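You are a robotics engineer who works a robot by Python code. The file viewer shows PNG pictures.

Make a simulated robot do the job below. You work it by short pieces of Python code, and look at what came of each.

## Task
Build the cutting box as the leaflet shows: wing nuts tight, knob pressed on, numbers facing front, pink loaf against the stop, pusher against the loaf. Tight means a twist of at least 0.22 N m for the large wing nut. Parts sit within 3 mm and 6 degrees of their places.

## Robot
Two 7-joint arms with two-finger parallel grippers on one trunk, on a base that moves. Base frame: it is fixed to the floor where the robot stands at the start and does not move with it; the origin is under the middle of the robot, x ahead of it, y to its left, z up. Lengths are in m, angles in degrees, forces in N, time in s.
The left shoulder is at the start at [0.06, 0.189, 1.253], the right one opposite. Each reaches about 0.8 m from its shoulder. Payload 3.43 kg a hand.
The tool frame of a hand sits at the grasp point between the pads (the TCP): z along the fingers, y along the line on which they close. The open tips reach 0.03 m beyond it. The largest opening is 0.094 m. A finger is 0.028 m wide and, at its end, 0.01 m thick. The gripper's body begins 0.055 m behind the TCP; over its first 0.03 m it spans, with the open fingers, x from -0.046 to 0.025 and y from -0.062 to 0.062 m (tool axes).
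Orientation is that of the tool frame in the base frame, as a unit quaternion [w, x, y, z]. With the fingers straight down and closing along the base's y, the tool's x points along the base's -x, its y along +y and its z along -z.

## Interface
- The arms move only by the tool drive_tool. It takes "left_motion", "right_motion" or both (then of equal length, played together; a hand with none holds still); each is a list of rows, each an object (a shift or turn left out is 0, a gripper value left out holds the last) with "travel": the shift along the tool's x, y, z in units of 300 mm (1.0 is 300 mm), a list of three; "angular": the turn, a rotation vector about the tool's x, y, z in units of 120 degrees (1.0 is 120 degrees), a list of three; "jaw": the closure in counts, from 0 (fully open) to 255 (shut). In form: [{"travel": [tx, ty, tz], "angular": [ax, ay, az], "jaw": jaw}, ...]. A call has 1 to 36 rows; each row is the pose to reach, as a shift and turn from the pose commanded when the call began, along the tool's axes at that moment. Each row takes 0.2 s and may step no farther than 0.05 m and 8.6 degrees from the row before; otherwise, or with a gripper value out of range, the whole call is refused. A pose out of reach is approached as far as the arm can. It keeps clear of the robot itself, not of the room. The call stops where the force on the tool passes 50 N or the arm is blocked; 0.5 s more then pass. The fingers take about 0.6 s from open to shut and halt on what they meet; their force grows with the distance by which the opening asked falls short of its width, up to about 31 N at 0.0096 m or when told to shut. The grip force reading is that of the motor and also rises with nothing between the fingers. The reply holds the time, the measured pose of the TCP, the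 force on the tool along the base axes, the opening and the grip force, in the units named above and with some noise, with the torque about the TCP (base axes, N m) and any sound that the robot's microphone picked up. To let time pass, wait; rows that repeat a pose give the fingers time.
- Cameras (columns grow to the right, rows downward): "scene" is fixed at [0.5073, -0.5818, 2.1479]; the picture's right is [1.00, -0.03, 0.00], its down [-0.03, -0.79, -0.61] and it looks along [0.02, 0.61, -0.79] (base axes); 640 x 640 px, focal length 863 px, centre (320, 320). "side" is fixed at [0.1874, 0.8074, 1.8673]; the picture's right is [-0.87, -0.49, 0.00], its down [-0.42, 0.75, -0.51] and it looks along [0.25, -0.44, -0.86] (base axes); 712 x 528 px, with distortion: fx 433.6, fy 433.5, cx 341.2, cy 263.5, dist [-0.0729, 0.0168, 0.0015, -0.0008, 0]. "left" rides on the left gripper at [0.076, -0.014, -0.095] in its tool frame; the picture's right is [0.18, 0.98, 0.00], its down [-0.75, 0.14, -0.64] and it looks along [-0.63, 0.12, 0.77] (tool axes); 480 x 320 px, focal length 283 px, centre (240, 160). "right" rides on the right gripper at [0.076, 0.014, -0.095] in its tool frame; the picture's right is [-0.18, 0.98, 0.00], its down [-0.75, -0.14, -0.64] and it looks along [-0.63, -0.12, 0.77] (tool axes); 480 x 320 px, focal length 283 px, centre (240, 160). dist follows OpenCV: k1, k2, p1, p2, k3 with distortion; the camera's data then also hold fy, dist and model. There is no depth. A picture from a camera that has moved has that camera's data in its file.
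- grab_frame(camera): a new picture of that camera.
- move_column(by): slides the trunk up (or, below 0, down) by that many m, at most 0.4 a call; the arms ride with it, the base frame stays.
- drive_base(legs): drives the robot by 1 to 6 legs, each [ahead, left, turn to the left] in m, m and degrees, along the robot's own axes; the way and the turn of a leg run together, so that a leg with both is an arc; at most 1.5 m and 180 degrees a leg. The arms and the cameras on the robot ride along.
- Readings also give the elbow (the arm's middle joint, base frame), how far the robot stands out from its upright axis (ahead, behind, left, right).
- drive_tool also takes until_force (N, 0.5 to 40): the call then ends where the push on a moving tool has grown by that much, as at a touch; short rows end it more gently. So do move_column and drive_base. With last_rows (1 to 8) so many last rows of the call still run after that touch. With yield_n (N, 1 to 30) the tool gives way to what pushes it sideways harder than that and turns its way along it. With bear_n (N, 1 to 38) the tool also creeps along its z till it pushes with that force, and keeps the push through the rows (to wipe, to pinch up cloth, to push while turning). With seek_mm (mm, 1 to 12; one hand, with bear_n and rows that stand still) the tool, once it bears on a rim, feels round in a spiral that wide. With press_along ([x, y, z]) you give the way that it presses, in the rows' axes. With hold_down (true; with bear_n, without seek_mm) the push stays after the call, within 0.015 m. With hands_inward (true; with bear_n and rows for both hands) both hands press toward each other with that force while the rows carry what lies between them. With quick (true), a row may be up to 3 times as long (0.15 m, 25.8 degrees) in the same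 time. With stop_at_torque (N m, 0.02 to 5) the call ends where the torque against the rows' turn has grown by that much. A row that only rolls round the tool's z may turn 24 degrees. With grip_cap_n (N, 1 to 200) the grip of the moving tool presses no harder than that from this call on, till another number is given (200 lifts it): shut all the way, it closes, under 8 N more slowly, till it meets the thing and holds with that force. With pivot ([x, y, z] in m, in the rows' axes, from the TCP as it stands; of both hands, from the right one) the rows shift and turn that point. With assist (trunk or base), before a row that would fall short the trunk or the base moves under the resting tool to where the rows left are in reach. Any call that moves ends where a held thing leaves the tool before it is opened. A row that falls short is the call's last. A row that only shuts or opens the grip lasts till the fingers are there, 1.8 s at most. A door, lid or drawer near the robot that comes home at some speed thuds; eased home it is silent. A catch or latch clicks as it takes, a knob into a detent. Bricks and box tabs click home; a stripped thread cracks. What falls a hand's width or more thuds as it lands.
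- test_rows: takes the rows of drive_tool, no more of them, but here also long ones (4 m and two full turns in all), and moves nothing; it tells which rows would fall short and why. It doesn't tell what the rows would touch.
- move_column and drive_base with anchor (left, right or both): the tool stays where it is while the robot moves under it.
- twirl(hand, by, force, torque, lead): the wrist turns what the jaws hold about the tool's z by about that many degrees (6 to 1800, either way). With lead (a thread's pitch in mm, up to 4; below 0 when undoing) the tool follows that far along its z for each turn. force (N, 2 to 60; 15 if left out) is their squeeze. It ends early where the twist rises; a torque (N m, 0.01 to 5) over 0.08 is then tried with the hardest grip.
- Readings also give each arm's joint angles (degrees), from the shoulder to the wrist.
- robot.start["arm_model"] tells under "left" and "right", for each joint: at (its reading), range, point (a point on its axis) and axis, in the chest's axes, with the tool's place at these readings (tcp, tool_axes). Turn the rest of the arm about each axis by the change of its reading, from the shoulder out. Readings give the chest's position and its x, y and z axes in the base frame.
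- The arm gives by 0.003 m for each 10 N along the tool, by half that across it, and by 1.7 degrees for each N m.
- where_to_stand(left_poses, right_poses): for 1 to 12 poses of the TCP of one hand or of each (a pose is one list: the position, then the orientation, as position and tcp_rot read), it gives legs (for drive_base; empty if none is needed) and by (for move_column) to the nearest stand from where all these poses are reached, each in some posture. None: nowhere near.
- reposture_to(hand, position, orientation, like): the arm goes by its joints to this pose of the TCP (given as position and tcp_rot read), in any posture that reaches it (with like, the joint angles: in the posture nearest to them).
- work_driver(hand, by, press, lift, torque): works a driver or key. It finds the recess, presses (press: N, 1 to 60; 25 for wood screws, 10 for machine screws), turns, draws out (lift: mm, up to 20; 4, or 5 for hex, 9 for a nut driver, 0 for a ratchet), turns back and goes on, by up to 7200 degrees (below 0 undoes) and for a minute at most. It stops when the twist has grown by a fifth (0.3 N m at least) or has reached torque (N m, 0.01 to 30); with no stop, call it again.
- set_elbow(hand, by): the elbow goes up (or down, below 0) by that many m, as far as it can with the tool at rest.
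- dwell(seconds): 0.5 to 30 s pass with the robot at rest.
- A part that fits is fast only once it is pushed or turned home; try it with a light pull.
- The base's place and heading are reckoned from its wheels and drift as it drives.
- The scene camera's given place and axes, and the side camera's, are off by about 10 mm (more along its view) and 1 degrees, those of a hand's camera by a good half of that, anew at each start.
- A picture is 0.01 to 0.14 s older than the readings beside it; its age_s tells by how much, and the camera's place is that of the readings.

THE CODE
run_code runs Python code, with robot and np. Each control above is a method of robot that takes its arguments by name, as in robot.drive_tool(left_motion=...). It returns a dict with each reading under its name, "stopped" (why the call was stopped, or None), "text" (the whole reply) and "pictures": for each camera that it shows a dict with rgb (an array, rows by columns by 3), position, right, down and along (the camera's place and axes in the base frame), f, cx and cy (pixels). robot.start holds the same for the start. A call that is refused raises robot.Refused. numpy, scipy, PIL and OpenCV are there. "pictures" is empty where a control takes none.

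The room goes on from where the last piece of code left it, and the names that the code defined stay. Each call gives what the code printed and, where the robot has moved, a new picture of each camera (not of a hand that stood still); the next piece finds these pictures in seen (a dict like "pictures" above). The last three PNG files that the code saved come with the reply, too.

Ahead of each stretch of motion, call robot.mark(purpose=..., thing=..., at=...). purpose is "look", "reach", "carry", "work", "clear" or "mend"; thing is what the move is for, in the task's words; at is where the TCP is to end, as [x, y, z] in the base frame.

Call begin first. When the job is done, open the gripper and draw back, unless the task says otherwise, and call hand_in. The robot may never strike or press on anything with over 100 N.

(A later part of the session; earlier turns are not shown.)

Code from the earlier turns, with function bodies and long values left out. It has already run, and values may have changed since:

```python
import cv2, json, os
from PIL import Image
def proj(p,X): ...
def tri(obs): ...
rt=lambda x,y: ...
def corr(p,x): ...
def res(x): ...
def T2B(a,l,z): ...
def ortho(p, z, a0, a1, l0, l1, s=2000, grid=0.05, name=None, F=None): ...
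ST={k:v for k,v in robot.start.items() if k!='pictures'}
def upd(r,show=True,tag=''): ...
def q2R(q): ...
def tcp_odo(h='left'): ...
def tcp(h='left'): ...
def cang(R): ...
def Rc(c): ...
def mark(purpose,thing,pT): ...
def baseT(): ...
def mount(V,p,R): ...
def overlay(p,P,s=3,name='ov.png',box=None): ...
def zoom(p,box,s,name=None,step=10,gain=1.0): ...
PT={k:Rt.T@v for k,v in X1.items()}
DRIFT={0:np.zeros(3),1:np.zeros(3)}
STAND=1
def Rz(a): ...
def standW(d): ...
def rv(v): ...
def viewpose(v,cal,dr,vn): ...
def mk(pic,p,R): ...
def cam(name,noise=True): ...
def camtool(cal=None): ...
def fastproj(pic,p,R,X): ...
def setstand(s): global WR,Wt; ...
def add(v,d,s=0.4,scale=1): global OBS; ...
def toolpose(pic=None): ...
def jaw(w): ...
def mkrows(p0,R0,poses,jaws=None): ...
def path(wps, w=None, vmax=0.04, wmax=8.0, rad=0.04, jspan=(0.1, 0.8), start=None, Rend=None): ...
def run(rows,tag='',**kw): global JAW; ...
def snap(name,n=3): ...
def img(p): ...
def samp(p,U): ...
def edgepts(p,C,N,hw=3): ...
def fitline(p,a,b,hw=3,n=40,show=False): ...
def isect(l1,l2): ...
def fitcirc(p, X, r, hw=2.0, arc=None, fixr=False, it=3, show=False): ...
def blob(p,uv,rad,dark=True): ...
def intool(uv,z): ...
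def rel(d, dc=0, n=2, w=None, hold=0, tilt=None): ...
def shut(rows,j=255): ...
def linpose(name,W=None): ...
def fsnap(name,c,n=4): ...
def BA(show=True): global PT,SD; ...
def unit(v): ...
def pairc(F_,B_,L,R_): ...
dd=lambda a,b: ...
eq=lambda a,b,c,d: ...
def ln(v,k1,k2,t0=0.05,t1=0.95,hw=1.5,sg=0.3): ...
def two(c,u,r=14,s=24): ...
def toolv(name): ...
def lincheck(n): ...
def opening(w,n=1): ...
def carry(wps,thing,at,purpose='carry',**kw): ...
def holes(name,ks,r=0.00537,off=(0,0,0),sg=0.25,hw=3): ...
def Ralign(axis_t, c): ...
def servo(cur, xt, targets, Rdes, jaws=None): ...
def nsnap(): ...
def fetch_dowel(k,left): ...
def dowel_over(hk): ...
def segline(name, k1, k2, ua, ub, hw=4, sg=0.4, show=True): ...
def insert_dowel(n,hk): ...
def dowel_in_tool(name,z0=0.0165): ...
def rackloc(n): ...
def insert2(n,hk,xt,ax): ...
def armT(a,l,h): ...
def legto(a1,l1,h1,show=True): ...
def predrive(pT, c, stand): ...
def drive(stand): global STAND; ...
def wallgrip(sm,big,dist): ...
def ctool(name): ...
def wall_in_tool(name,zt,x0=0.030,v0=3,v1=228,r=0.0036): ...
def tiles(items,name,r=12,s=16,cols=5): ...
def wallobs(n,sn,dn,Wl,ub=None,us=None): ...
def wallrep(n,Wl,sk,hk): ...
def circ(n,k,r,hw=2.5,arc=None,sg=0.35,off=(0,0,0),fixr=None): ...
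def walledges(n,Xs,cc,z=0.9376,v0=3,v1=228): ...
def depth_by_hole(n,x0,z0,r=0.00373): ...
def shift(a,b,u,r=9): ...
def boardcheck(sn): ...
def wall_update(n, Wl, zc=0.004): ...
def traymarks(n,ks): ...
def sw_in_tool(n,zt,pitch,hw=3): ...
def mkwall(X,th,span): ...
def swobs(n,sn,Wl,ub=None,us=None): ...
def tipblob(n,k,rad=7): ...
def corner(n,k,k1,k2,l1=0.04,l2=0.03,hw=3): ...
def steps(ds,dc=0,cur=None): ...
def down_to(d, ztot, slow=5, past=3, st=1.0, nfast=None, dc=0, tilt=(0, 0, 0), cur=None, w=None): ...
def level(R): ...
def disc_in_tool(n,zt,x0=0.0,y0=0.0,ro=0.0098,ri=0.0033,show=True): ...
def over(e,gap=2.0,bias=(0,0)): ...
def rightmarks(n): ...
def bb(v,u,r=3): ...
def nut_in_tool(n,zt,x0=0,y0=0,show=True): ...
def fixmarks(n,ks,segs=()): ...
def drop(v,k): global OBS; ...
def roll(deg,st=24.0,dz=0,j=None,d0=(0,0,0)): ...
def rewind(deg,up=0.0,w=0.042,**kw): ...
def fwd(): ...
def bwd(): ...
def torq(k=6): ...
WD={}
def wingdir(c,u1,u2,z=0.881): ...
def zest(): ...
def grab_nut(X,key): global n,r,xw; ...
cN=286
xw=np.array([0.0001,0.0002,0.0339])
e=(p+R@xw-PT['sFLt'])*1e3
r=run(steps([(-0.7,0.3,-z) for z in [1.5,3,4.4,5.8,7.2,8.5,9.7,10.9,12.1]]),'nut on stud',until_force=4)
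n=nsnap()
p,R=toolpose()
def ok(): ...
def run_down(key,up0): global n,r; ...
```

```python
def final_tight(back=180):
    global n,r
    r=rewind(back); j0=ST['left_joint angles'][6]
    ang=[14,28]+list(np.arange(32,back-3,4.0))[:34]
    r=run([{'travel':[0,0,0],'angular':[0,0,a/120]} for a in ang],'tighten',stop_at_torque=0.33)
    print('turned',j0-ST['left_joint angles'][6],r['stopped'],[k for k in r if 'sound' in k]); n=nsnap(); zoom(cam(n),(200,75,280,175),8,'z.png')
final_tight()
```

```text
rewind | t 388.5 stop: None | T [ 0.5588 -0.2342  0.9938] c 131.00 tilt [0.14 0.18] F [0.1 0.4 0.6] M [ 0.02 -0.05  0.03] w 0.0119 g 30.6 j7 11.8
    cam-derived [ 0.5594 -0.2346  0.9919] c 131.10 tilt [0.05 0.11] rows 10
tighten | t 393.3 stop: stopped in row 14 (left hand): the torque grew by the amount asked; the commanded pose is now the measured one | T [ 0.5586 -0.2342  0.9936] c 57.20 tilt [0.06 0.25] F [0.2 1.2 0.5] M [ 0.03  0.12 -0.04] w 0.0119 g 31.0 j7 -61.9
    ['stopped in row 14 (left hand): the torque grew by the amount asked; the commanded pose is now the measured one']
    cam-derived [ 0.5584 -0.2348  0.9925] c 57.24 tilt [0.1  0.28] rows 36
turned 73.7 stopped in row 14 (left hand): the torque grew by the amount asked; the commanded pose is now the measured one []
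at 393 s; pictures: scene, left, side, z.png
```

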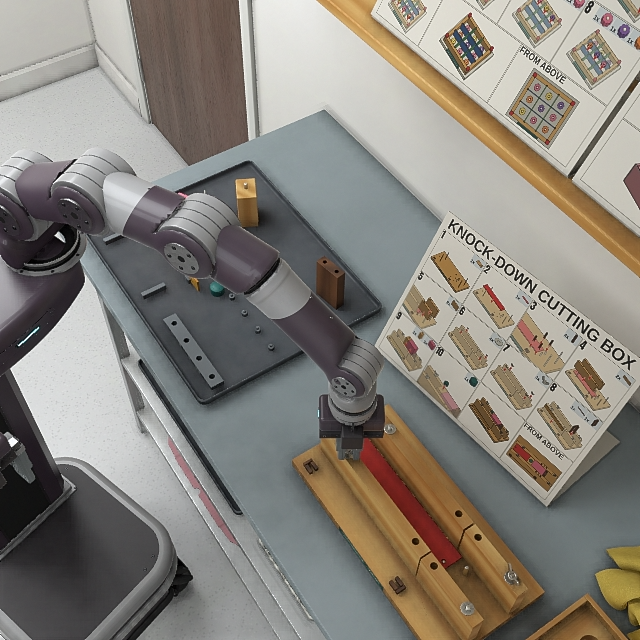

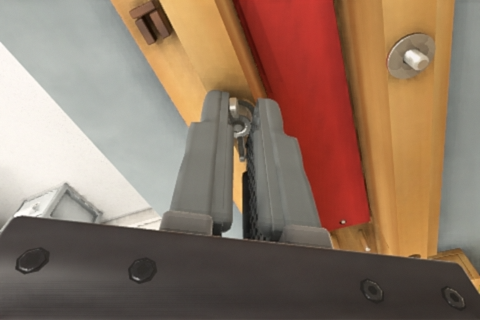

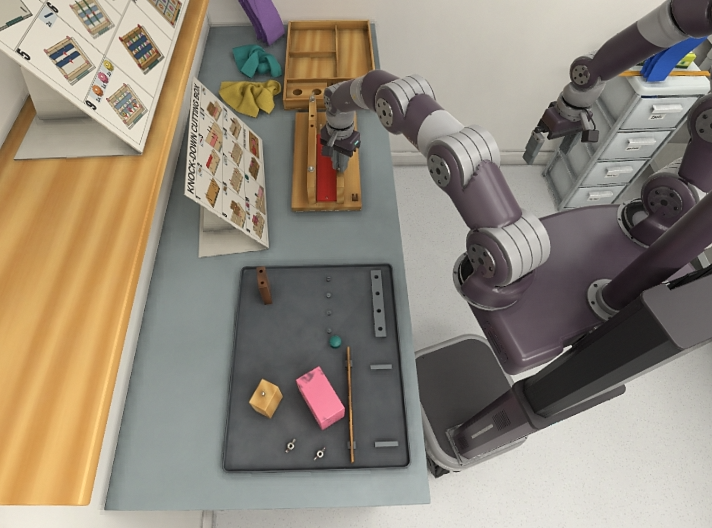

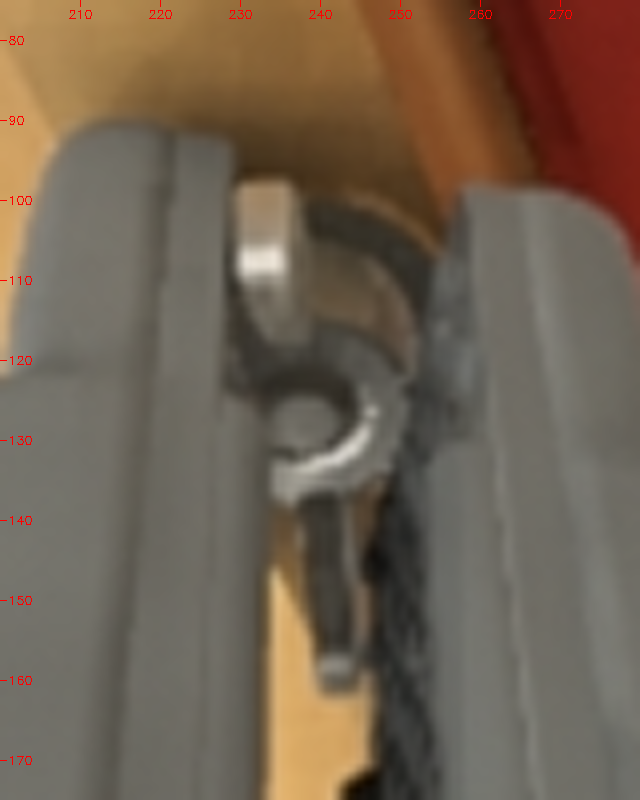

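```python
p,R=toolpose(); mark('clear','wing nut',np.array([p[0],p[1],1.04]))
run(opening(0.028),'open'); n=nsnap(); k=PT['nut2']; p,R=toolpose()
r=carry([(p[0],p[1]+0.002,1.04,None),(k[0],k[1]-0.01,1.03,234.7),(k[0],k[1],0.92,234.7)],'wing nut',np.array([k[0],k[1],0.895]),purpose='reach',rad=0.04,wmax=8.4)
n=nsnap(); print(n); p,R=toolpose()
Image.fromarray(cv2.resize(cam(n)['rgb'],None,fx=3,fy=3,interpolation=cv2.INTER_CUBIC)).save('v.png')
zoom(cam(n),(200,65,280,145),12,'z.png')
```

```text
open | t 394.6 stop: None | T [ 0.5595 -0.2339  0.9918] c 57.36 tilt [-0.06  0.22] F [ 0.4 -0.8  0.3] M [-0.    0.01  0.  ] w 0.0279 g 0.0 j7 -62.0
    cam-derived [ 0.5599 -0.2342  0.9911] c 57.33 tilt [0.02 0.37] rows 1
reach wing nut | t 401.0 stop: None | T [0.68   0.4745 0.9193] c 234.69 tilt [-0.04 -0.36] F [0.1 0.5 0.3] M [-0.01  0.06 -0.02] w 0.0279 g 0.0 j7 21.9
    cam-derived [0.6781 0.474  0.9187] c 234.79 tilt [-0.06 -0.3 ] rows 27
V129
at 401 s; pictures: scene, left, side, v.png, z.png
```

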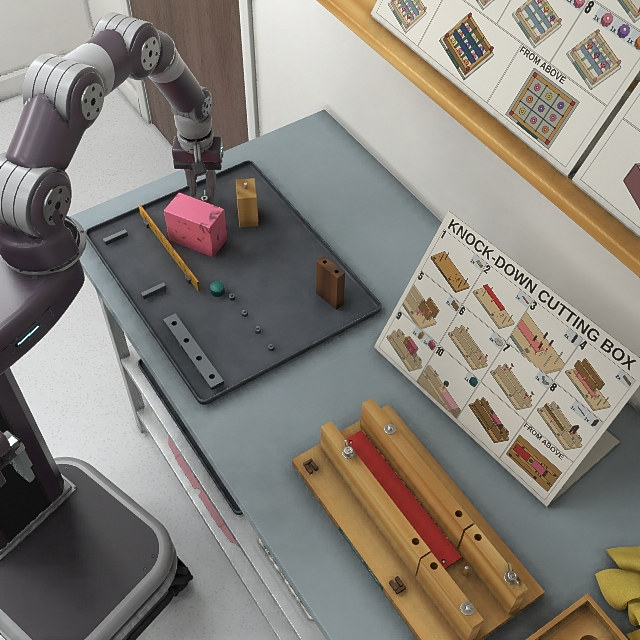

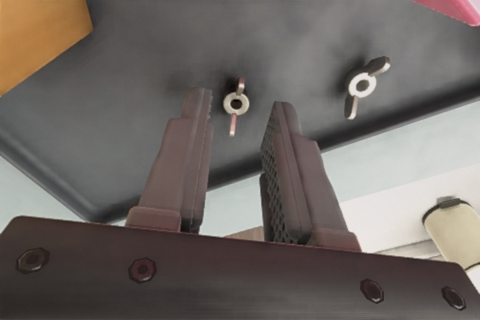

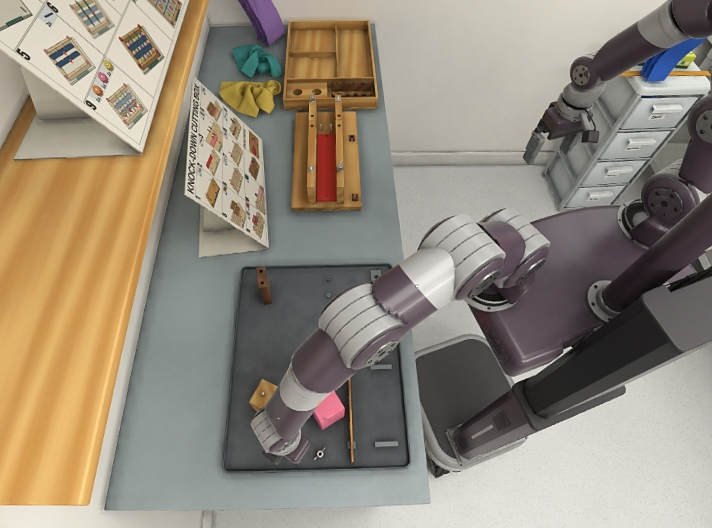

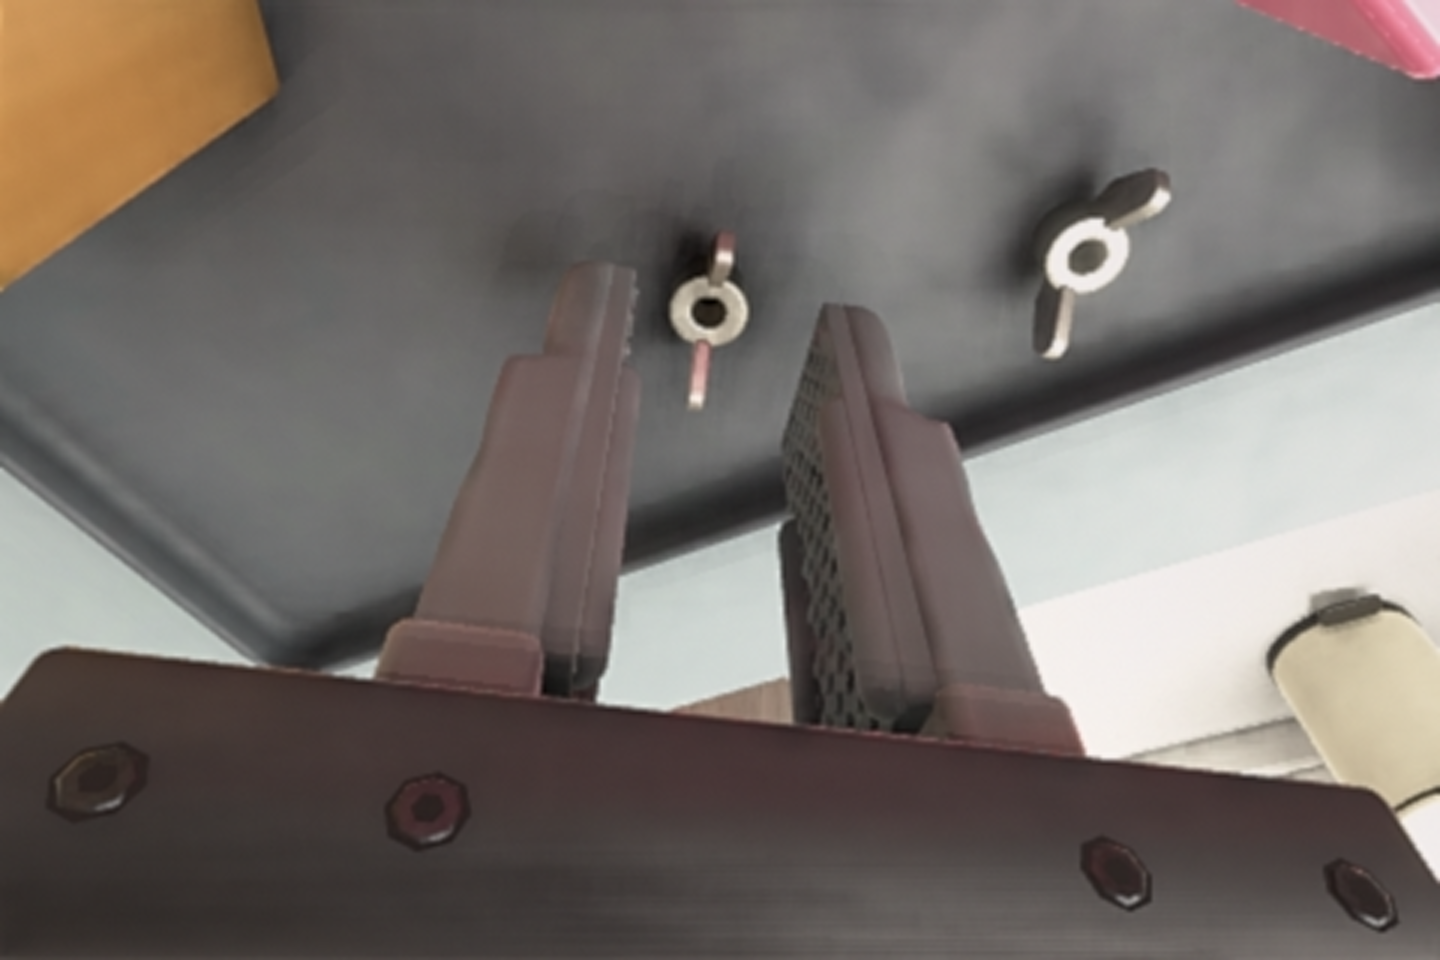

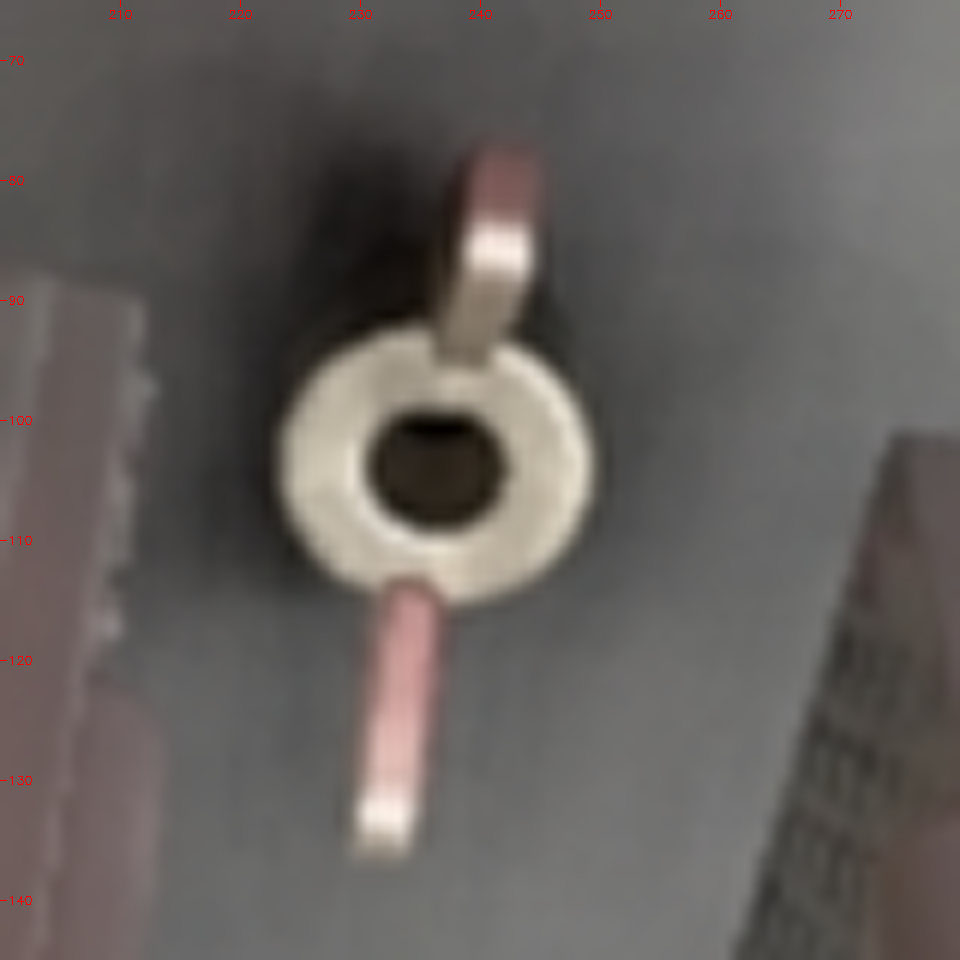

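```python
circ(n,'nut2',0.0032,hw=4,sg=0.3); circ(n,'nut3',0.0032,hw=4,sg=0.3); BA(show=False)
WD['nut3']=wingdir(cam(n),(386.5,66),(351.5,116)); print(WD,PT['nut3'])
X,_,_=nut_in_tool(n,zest()-0.8722)
mark('reach','wing nut',np.array([PT['nut2'][0],PT['nut2'][1],0.8958]))
grab_nut(X,'nut2')
```

```text
circ [0.6791 0.4738 0.8722] d 6.31 mm mad 0.06 mm
circ [0.6154 0.491  0.8722] d 6.53 mm mad 0.05 mm
{'nut4': np.float64(233.4650270278047), 'nut2': np.float64(234.65660536105895), 'nut3': np.float64(226.4639114088386)} [0.6164 0.4905 0.8724]
circ [-0.0003 -0.0008  0.0461] d 6.30 mm mad 0.06 mm
circ [-0.0002 -0.0008  0.0461] d 13.81 mm mad 0.05 mm
down | t 403.1 stop: None | T [0.6811 0.4754 0.8972] c 234.67 tilt [-0.04 -0.36] F [0.1 0.  0.2] M [0.01 0.   0.04] w 0.0279 g 0.1 j7 21.9
    cam-derived [0.6802 0.4742 0.8949] c 234.65 tilt [-0.05 -0.33] rows 7
circ [0.0008 0.0002 0.0231] d 6.39 mm mad 0.05 mm
circ [0.0008 0.0002 0.0231] d 13.87 mm mad 0.05 mm
z 0.8953337486706602
grip nut | t 403.6 stop: None | T [0.6815 0.475  0.8971] c 234.67 tilt [-0.06 -0.25] F [-0.4 -0.7  0.2] M [0.01 0.   0.02] w 0.0124 g 31.1 j7 22.0
    cam-derived [0.6801 0.474  0.8946] c 234.68 tilt [-0.17 -0.39] rows 1
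circ [0.0002 0.0003 0.023 ] d 6.56 mm mad 0.16 mm
circ [0.0007 0.0012 0.023 ] d 13.23 mm mad 0.28 mm
V131 xw [0.0002 0.0003 0.0319]
at 404 s; pictures: scene, left, side, z.png
```

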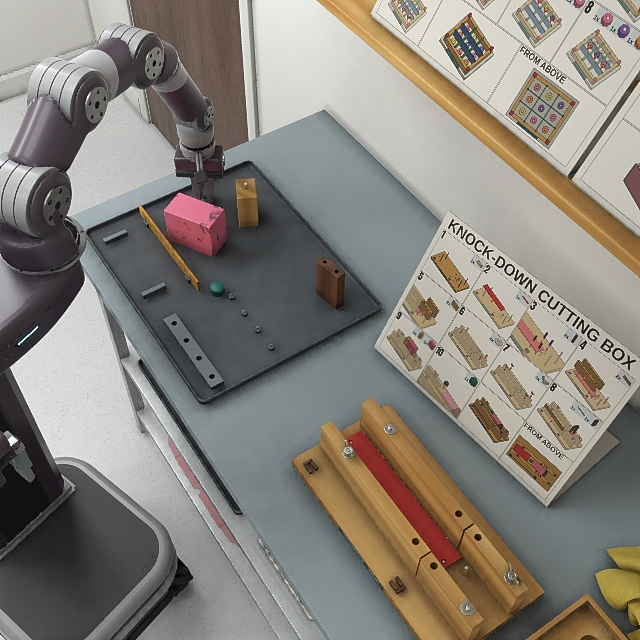

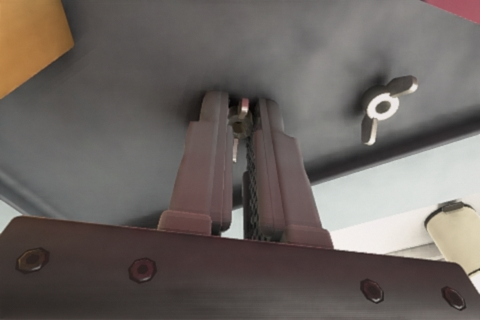

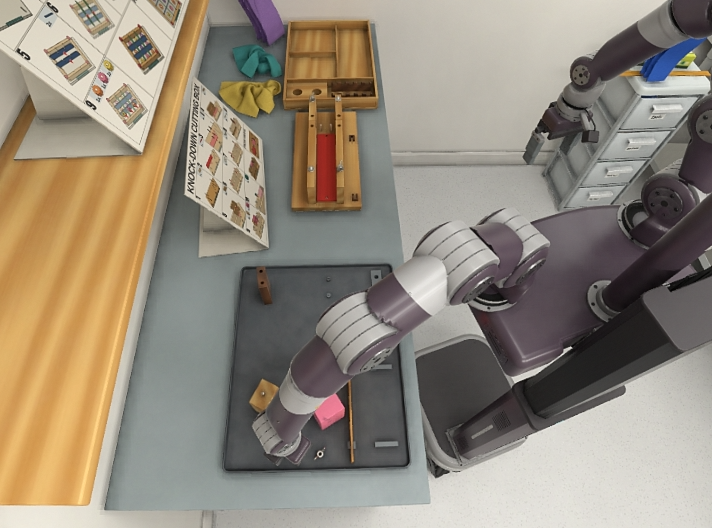

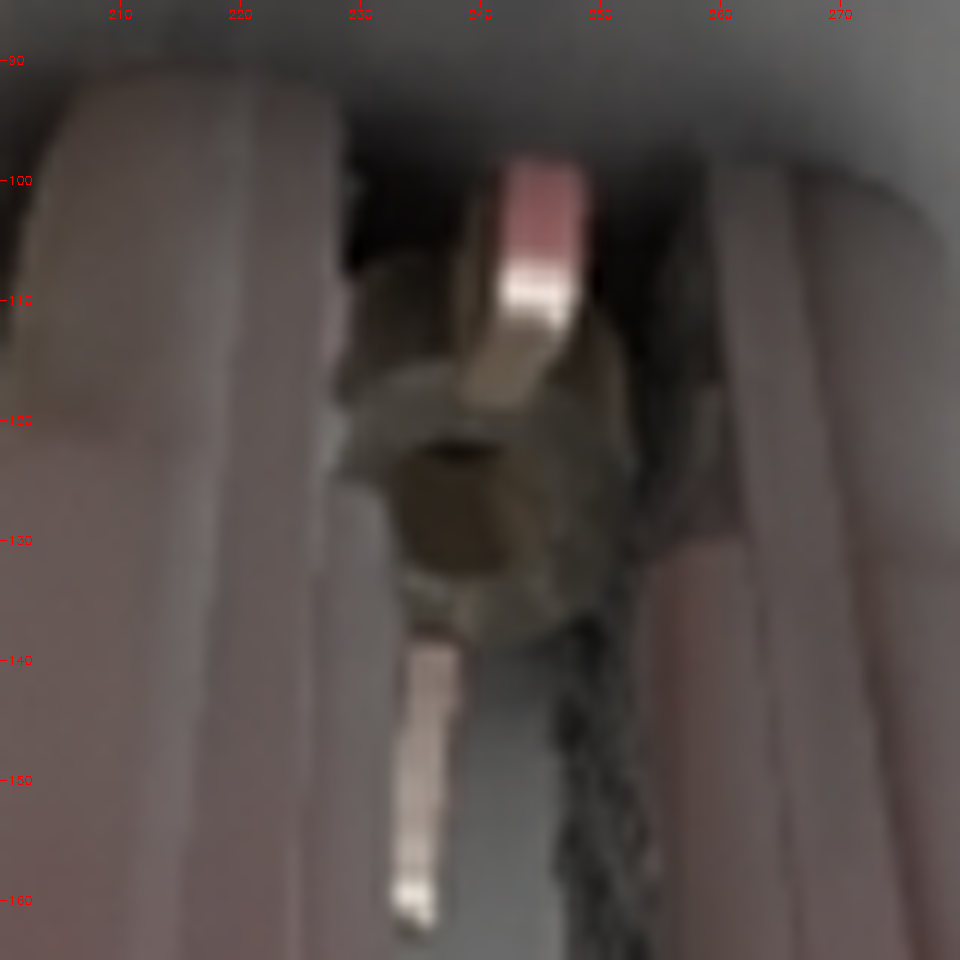

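```python
standD=np.array([0.097,0.08,-72.0]); s=PT['sBLt']; cN=304
h=s[:2]-0.012*np.array([np.cos(np.radians(cN)),np.sin(np.radians(cN))])
q=predrive((h[0],h[1],1.028),cN,standD); print(q,np.round(baseT(),4))
p,R=toolpose()
r=carry([(p[0],p[1],1.04,None),q],'wing nut',np.array([s[0],s[1],1.0]),rad=0.04)
drive(standD)
n=nsnap(); print(n); X,_,_=nut_in_tool(n,0.023)
Image.fromarray(cv2.resize(cam(n)['rgb'],None,fx=3,fy=3,interpolation=cv2.INTER_CUBIC)).save('v.png')
tiles([(n,proj(cam(n),PT[k])[0]) for k in ['sBLt','sFLt']],'t.png',cols=2,r=24,s=14)
```

```text
(np.float64(0.6384445087591754), np.float64(-0.06936877449905365), 1.028, np.float64(304.3132836043292)) [  0.0996   0.2324 -71.6867]
carry wing nut | t 408.9 stop: None | T [ 0.6382 -0.0676  1.0263] c 304.56 tilt [0.24 0.09] F [-1.  -0.3  0.1] M [ 0.01 -0.05  0.02] w 0.0125 g 31.2 j7 166.4
    cam-derived [ 0.6368 -0.0685  1.0258] c 304.59 tilt [0.16 0.08] rows 20
drive | t 411.0 stop: None | T [ 0.6315 -0.2281  1.0272] c 304.09 tilt [ 0.08 -0.08] F [ 0.4  0.5 -0.5] M [-0.02 -0.02  0.01] w 0.0125 g 31.4 j7 166.3
base [  0.0967   0.0746 -72.5867]
V132
circ [0.0002 0.0001 0.023 ] d 7.39 mm mad 0.10 mm
circ [0.0001 0.0004 0.023 ] d 12.21 mm mad 0.13 mm
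at 411 s; pictures: scene, right, left, side, v.png, t.png
```

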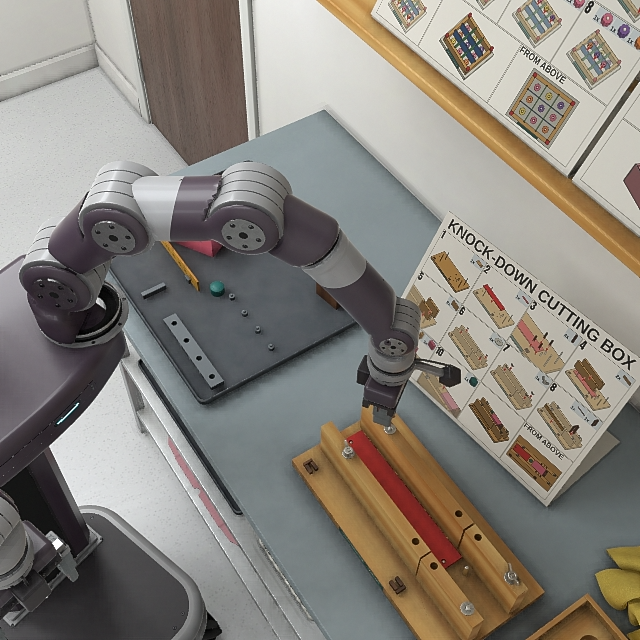

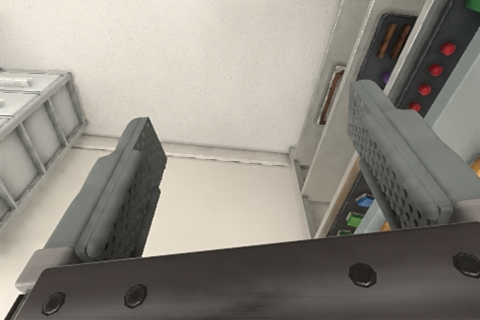

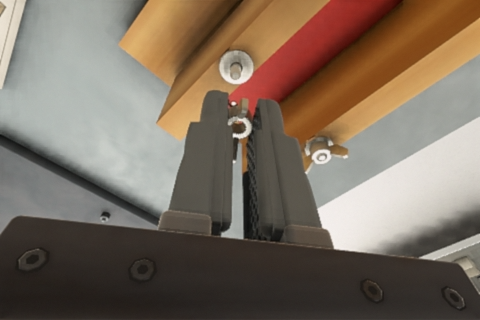

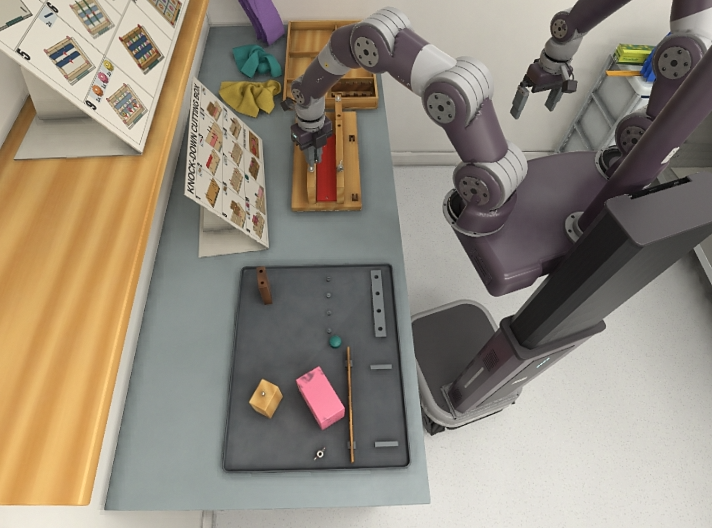

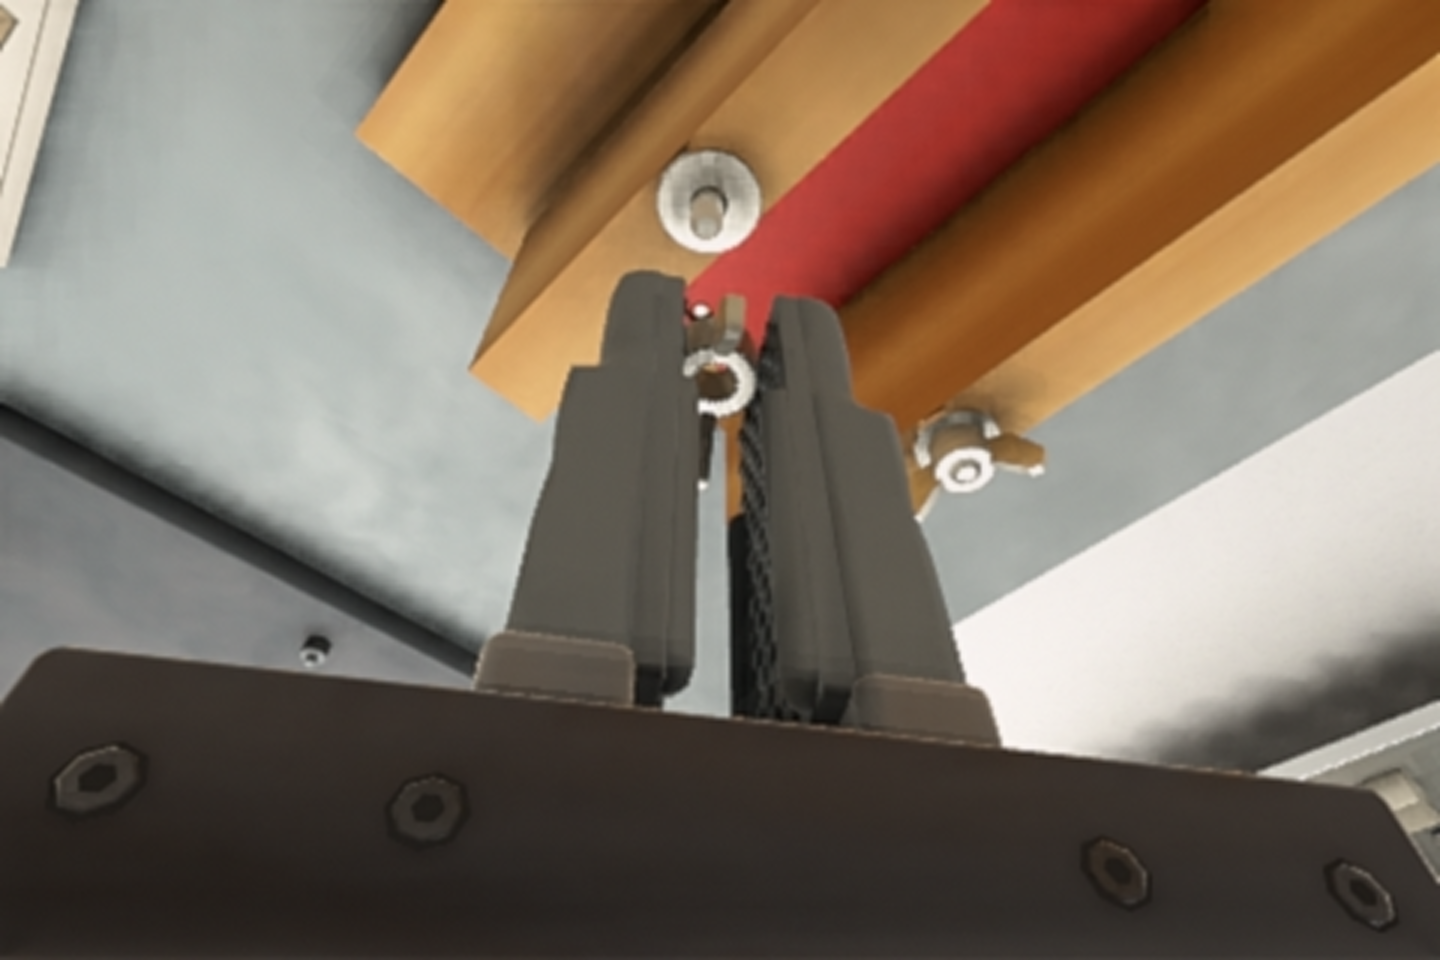

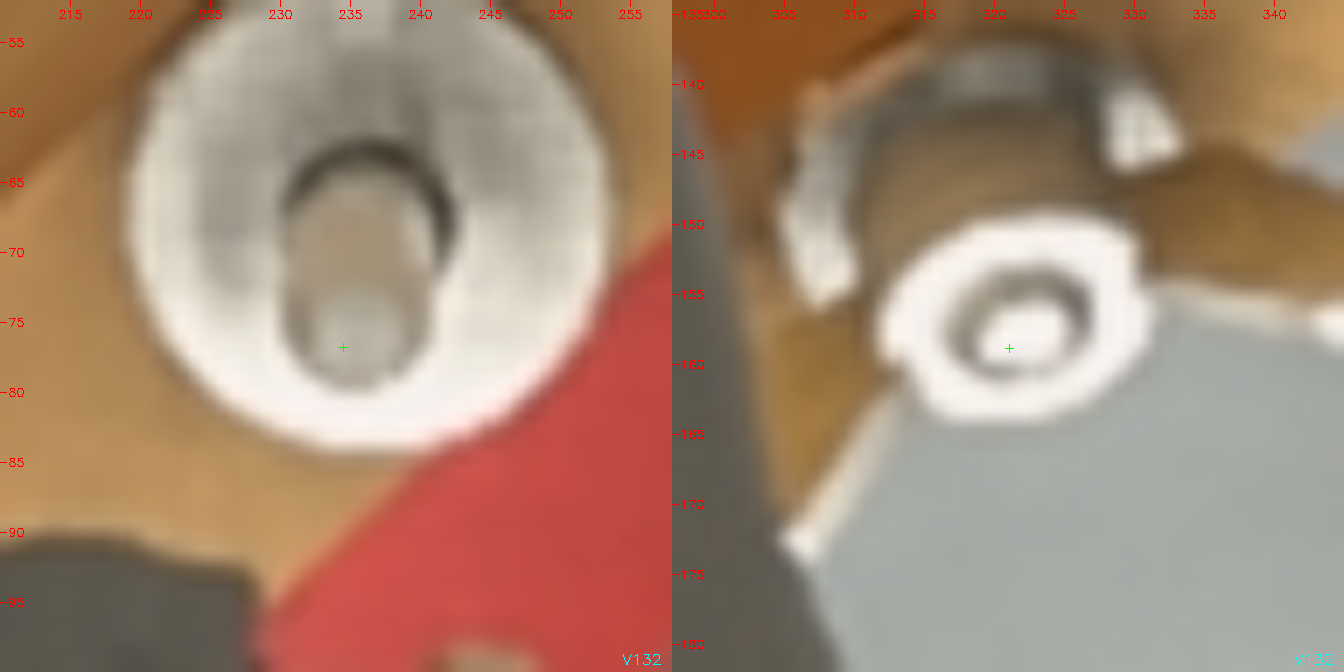

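```python
add(n,{'sBLt':(235.5,76.1),'sFLt':(322.0,158.2),'pinLt':(233.5,103.7)},0.35); BA(show=False)
circ(n,'WBL',0.0098,hw=4,sg=0.25); segline(n,'c_BL','c_BR',('v',2),('v',40)); segline(n,'c_BL','c_FL',124,165); BA(show=False)
xw=np.array([0.0002,0.0002,0.0319])
p,R=toolv(n); e=(p+R@xw-PT['sBLt'])*1e3; print(p,np.degrees(R[:2,2]),'nut - stud',e,proj(cam(n),PT['sBLt']),DRIFT[STAND])
assert 5<np.hypot(*e[:2])<19 and 20<e[2]<30
mark('carry','wing nut',PT['sBLt']+[0,0,0.026])
def over2(e,gap=3.0,bias=(0,0)):
    d=-np.array(e[:2])+bias; h=e[2]-gap
    return steps([(d[0]*a,d[1]*a,-h*b) for a,b in[(0.25,0.15),(0.6,0.38),(0.9,0.62),(1,0.83),(1,1)]])
r=run(over2(e,3.5),'over stud',until_force=3)
n=nsnap(); print(n); c=cam(n)
u,X,rr=fitcirc(c,PT['sFLt']-[0,0,0.001],0.0068,hw=4,show=True)
segline(n,'c_BL','c_BR',('v',2),('v',60)); segline(n,'c_BL','c_FL',proj(c,PT['c_BL'])[0][0]+5,proj(c,PT['c_BL'])[0][0]+40); BA(show=False)
circ(n,'WBL',0.0097,hw=3,arc=(cN-95,cN+35),sg=0.4); BA(show=False)
p,R=toolv(n); e=(p+R@xw-PT['sBLt'])*1e3; print(e)
a=zoom(cam(n),(200,75,280,155),10); u=proj(cam(n),PT['sFLt'])[0]; print(u); b=zoom(cam(n),(int(u[0])-20,int(u[1])-20,int(u[0])+20,int(u[1])+20),20,step=5); Image.fromarray(np.hstack([a,b])).save('z.png')
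```

```text
circ [ 0.6409 -0.2354  0.9593] d 19.34 mm mad 0.06 mm
line mad 0.04 g 53.1
line mad 0.09 g 12.6
[ 0.6318 -0.2276  1.0253] [ 0.2035 -0.0063] nut - stud [-9.0189  6.8107 24.1972] [[235.4824  76.1184]] [-0.0004  0.0089  0.0265]
over stud | t 412.4 stop: None | T [ 0.6408 -0.2336  1.0067] c 303.98 tilt [0. 0.] F [-0.7  0.4 -0.3] M [-0.   -0.01 -0.01] w 0.0125 g 30.7 j7 166.2
    cam-derived [ 0.6389 -0.2342  1.0045] c 303.88 tilt [0.18 0.1 ] rows 5
V133
circ [ 0.5588 -0.2357  0.9682] d 12.87 mm mad 0.10 mm
line mad 0.05 g 59.2
line mad 0.06 g 14.9
circ [ 0.641  -0.2355  0.9592] d 19.40 mm mad 0.11 mm
[-0.3062  0.977   3.7019]
[329.871  191.0338]
at 412 s; pictures: scene, left, side, z.png
```

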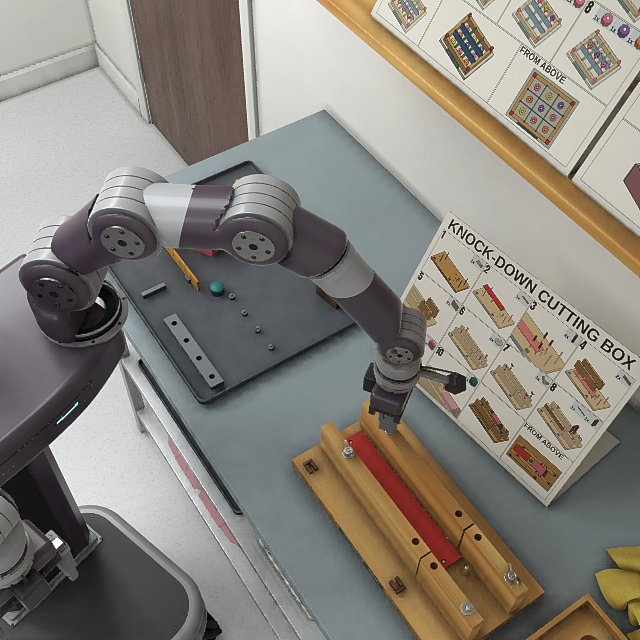

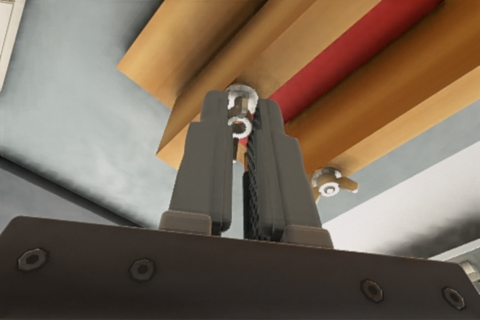

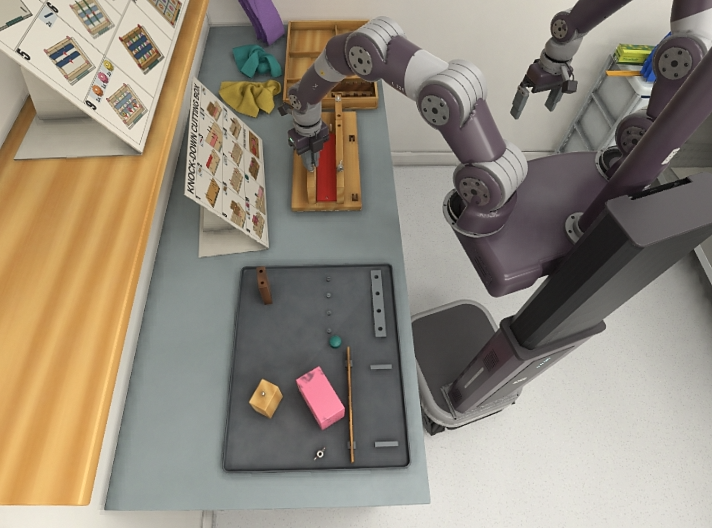

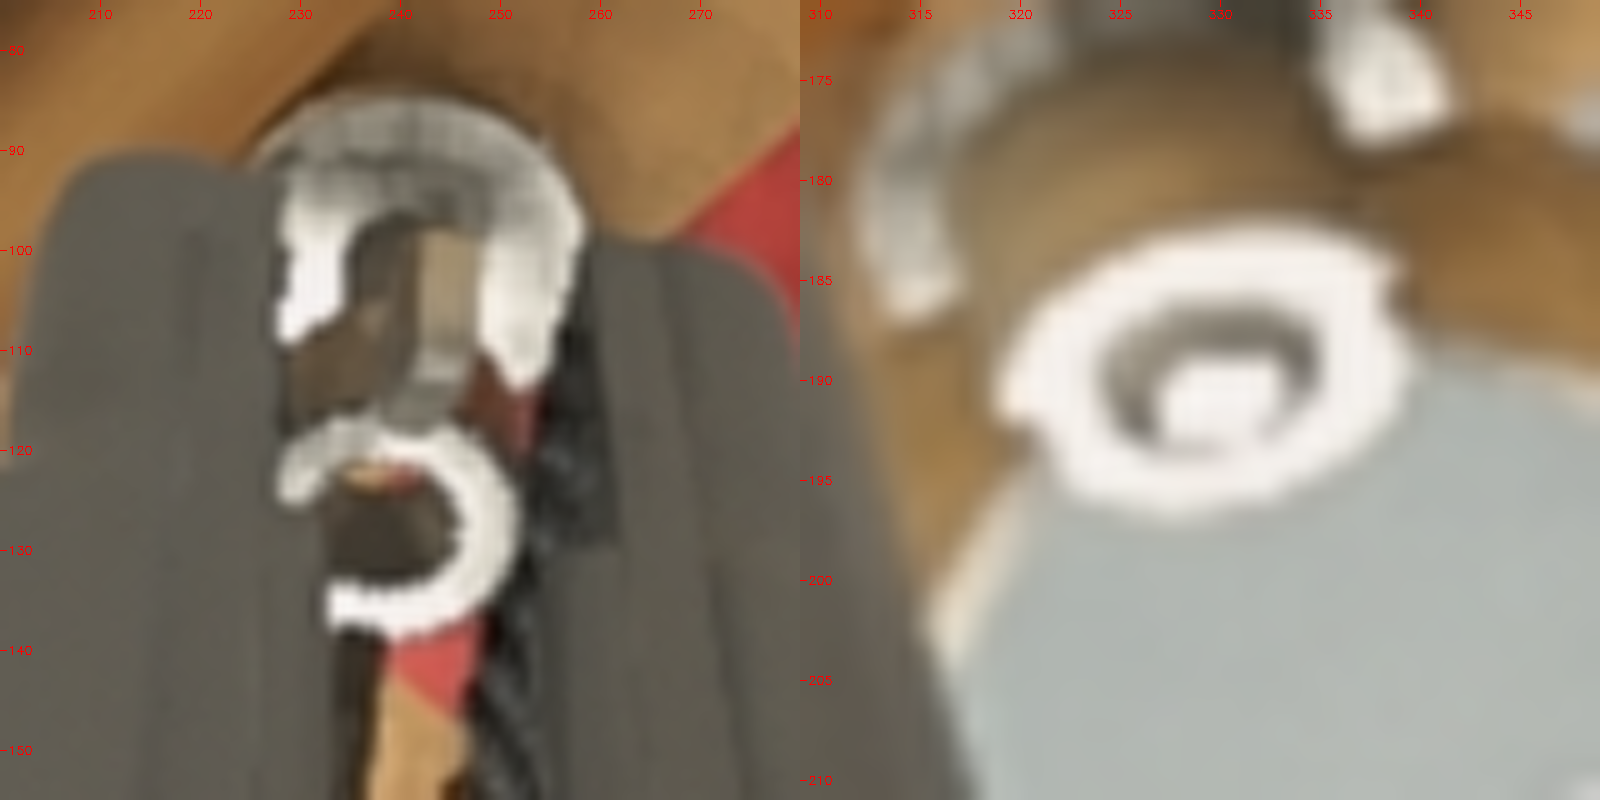

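```python
r=run(steps([(0.3,-1.0,-z) for z in [1.5,3,4.4,5.8,7.2,8.6,10,11.2,12.4]]),'nut on stud',until_force=4)
n=nsnap(); print(n); p,R=toolpose(); print('nut base',(p+R@xw-PT['sBLt'])*1e3,zest()-xw[2]-PT['sBLt'][2])
zoom(cam(n),(200,75,280,155),12,'z.png')
```

```text
nut on stud | t 414.7 stop: stopped in row 9 (left hand): the force on the tool changed by as much as was asked; the commanded pose now lies on the row's line, as far along as the tool got | T [ 0.6418 -0.2344  0.9955] c 303.93 tilt [0.16 0.17] F [-0.4  1.1  0. ] M [0.05 0.04 0.02] w 0.0125 g 30.8 j7 166.4
    ["stopped in row 9 (left hand): the force on the tool changed by as much as was asked; the commanded pose now lies on the row's line, as far along as the tool got"]
    cam-derived [ 0.6404 -0.2353  0.9946] c 303.83 tilt [0.06 0.13] rows 9
V134
nut base [-0.4775 -0.7642 -6.549 ] -0.0067820019986870594
at 415 s; pictures: scene, left, side, z.png
```

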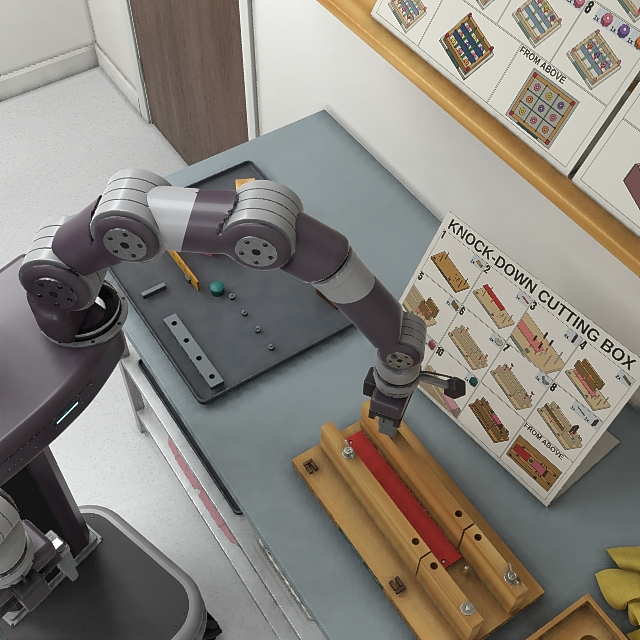

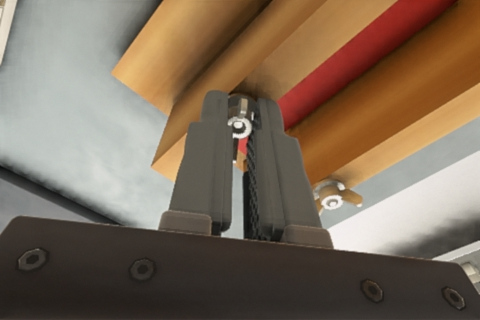

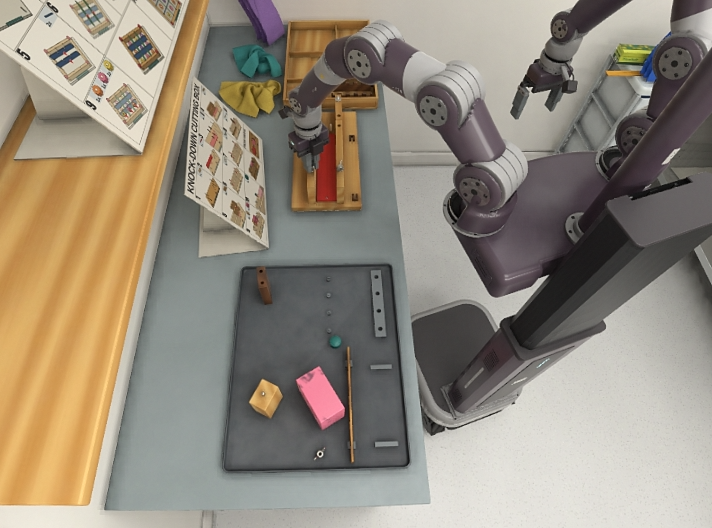

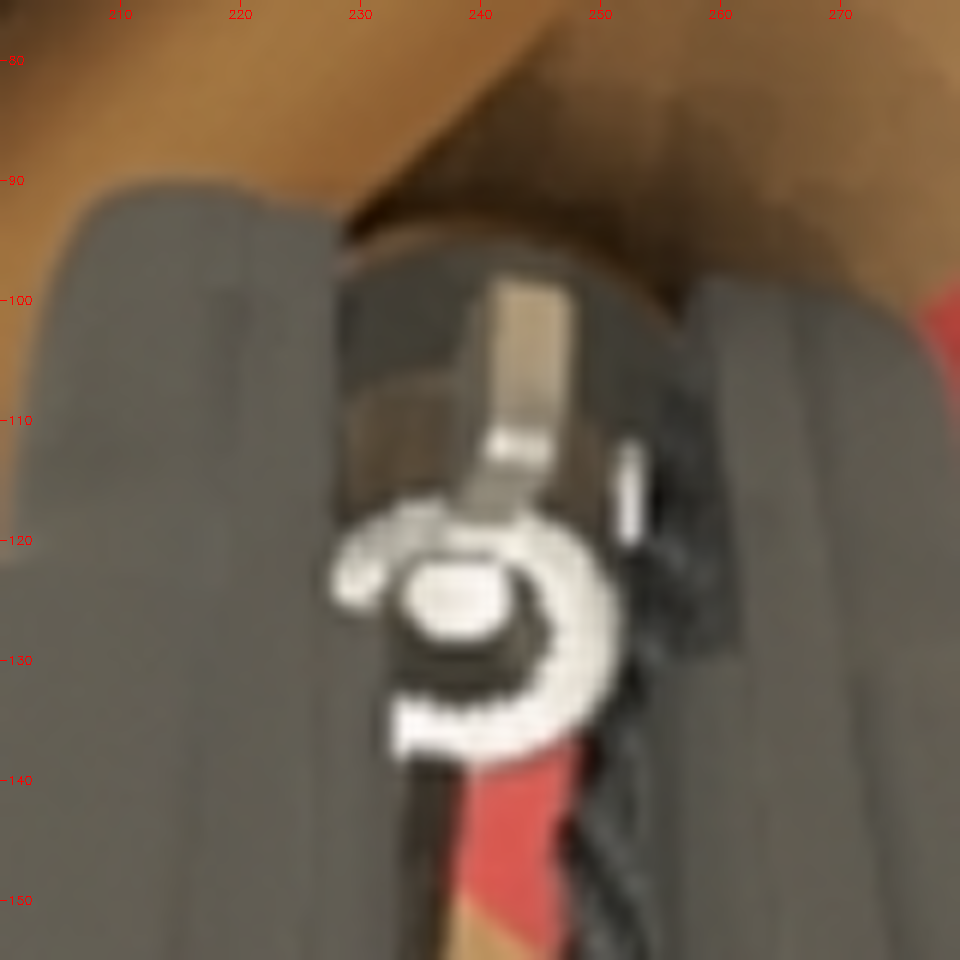

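```python
S=cam('S112'); D=cam('D83')
TL,_=tri([(S,(449.3,211.0)),(D,(184.5,194.5))]); BL,_=tri([(S,(374.3,347)),(D,(268.5,248))]); BR,_=tri([(S,(547,506)),(D,(262.3,139.5))]); print(TL,BL,BR)
a_at=lambda z:BL[0]+(TL[0]-BL[0])*(z-BL[2])/(TL[2]-BL[2]); print('leaflet a at z 1.06',a_at(1.06))
assert a_at(1.06)>0.79
run_down('sBLt',1.4)
```

```text
[ 0.9086 -0.0173  1.1218] [ 0.7589 -0.0359  0.8642] [ 0.8073 -0.4516  0.8664]
leaflet a at z 1.06 0.8726552374674986
turn | t 418.0 stop: None | T [ 0.6413 -0.2342  0.995 ] c 329.15 tilt [0.21 0.14] F [-1.9  3.6  2.8] M [0.12 0.12 0.02] w 0.0124 g 31.8 j7 -168.3
    cam-derived [ 0.6403 -0.2349  0.9929] c 329.14 tilt [0.21 0.02] rows 14
rewind | t 423.9 stop: None | T [ 0.6415 -0.2334  0.994 ] c 306.74 tilt [0. 0.] F [-4.4  0.7  0.4] M [ 0.03  0.07 -0.05] w 0.0119 g 30.5 j7 168.7
    cam-derived [ 0.6414 -0.2358  0.9913] c 306.66 tilt [ 0.  -0.1] rows 17
turn | t 427.4 stop: None | T [ 0.6423 -0.2336  0.9934] c 329.38 tilt [0.07 0.36] F [-3.3  1.9 -0.1] M [0.18 0.09 0.06] w 0.0119 g 31.0 j7 -168.2
    cam-derived [ 0.6409 -0.2345  0.9922] c 329.27 tilt [-0.04  0.25] rows 15
rewind | t 431.9 stop: None | T [ 0.642  -0.2359  0.9941] c 306.99 tilt [0.16 0.01] F [1.1 0.9 1.3] M [-0.02  0.05  0.04] w 0.0118 g 30.4 j7 169.2
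    cam-derived [ 0.6422 -0.2368  0.9943] c 307.01 tilt [-0.    0.08] rows 17
turn | t 435.3 stop: None | T [ 0.6419 -0.2359  0.9933] c 329.03 tilt [0.47 0.12] F [-0.1  1.9  1.1] M [-0.13 -0.04  0.  ] w 0.0119 g 30.8 j7 -168.2
    cam-derived [ 0.6422 -0.2357  0.9923] c 329.05 tilt [0.44 0.06] rows 15
rewind | t 439.9 stop: None | T [ 0.6427 -0.2352  0.9934] c 306.63 tilt [0.07 0.25] F [ 0.9 -0.2  0.1] M [-0.08  0.02  0.03] w 0.0119 g 30.4 j7 169.0
    cam-derived [ 0.6421 -0.2357  0.9922] c 306.76 tilt [-0.07  0.19] rows 17
turn | t 443.4 stop: None | T [ 0.6412 -0.2339  0.9926] c 328.92 tilt [0.16 0.04] F [0.  3.9 1.6] M [-0.03 -0.07  0.03] w 0.0119 g 31.1 j7 -168.5
    cam-derived [ 0.6416 -0.2365  0.9911] c 328.98 tilt [0.27 0.06] rows 15
at 443 s; pictures: scene, left, side, z.png
```

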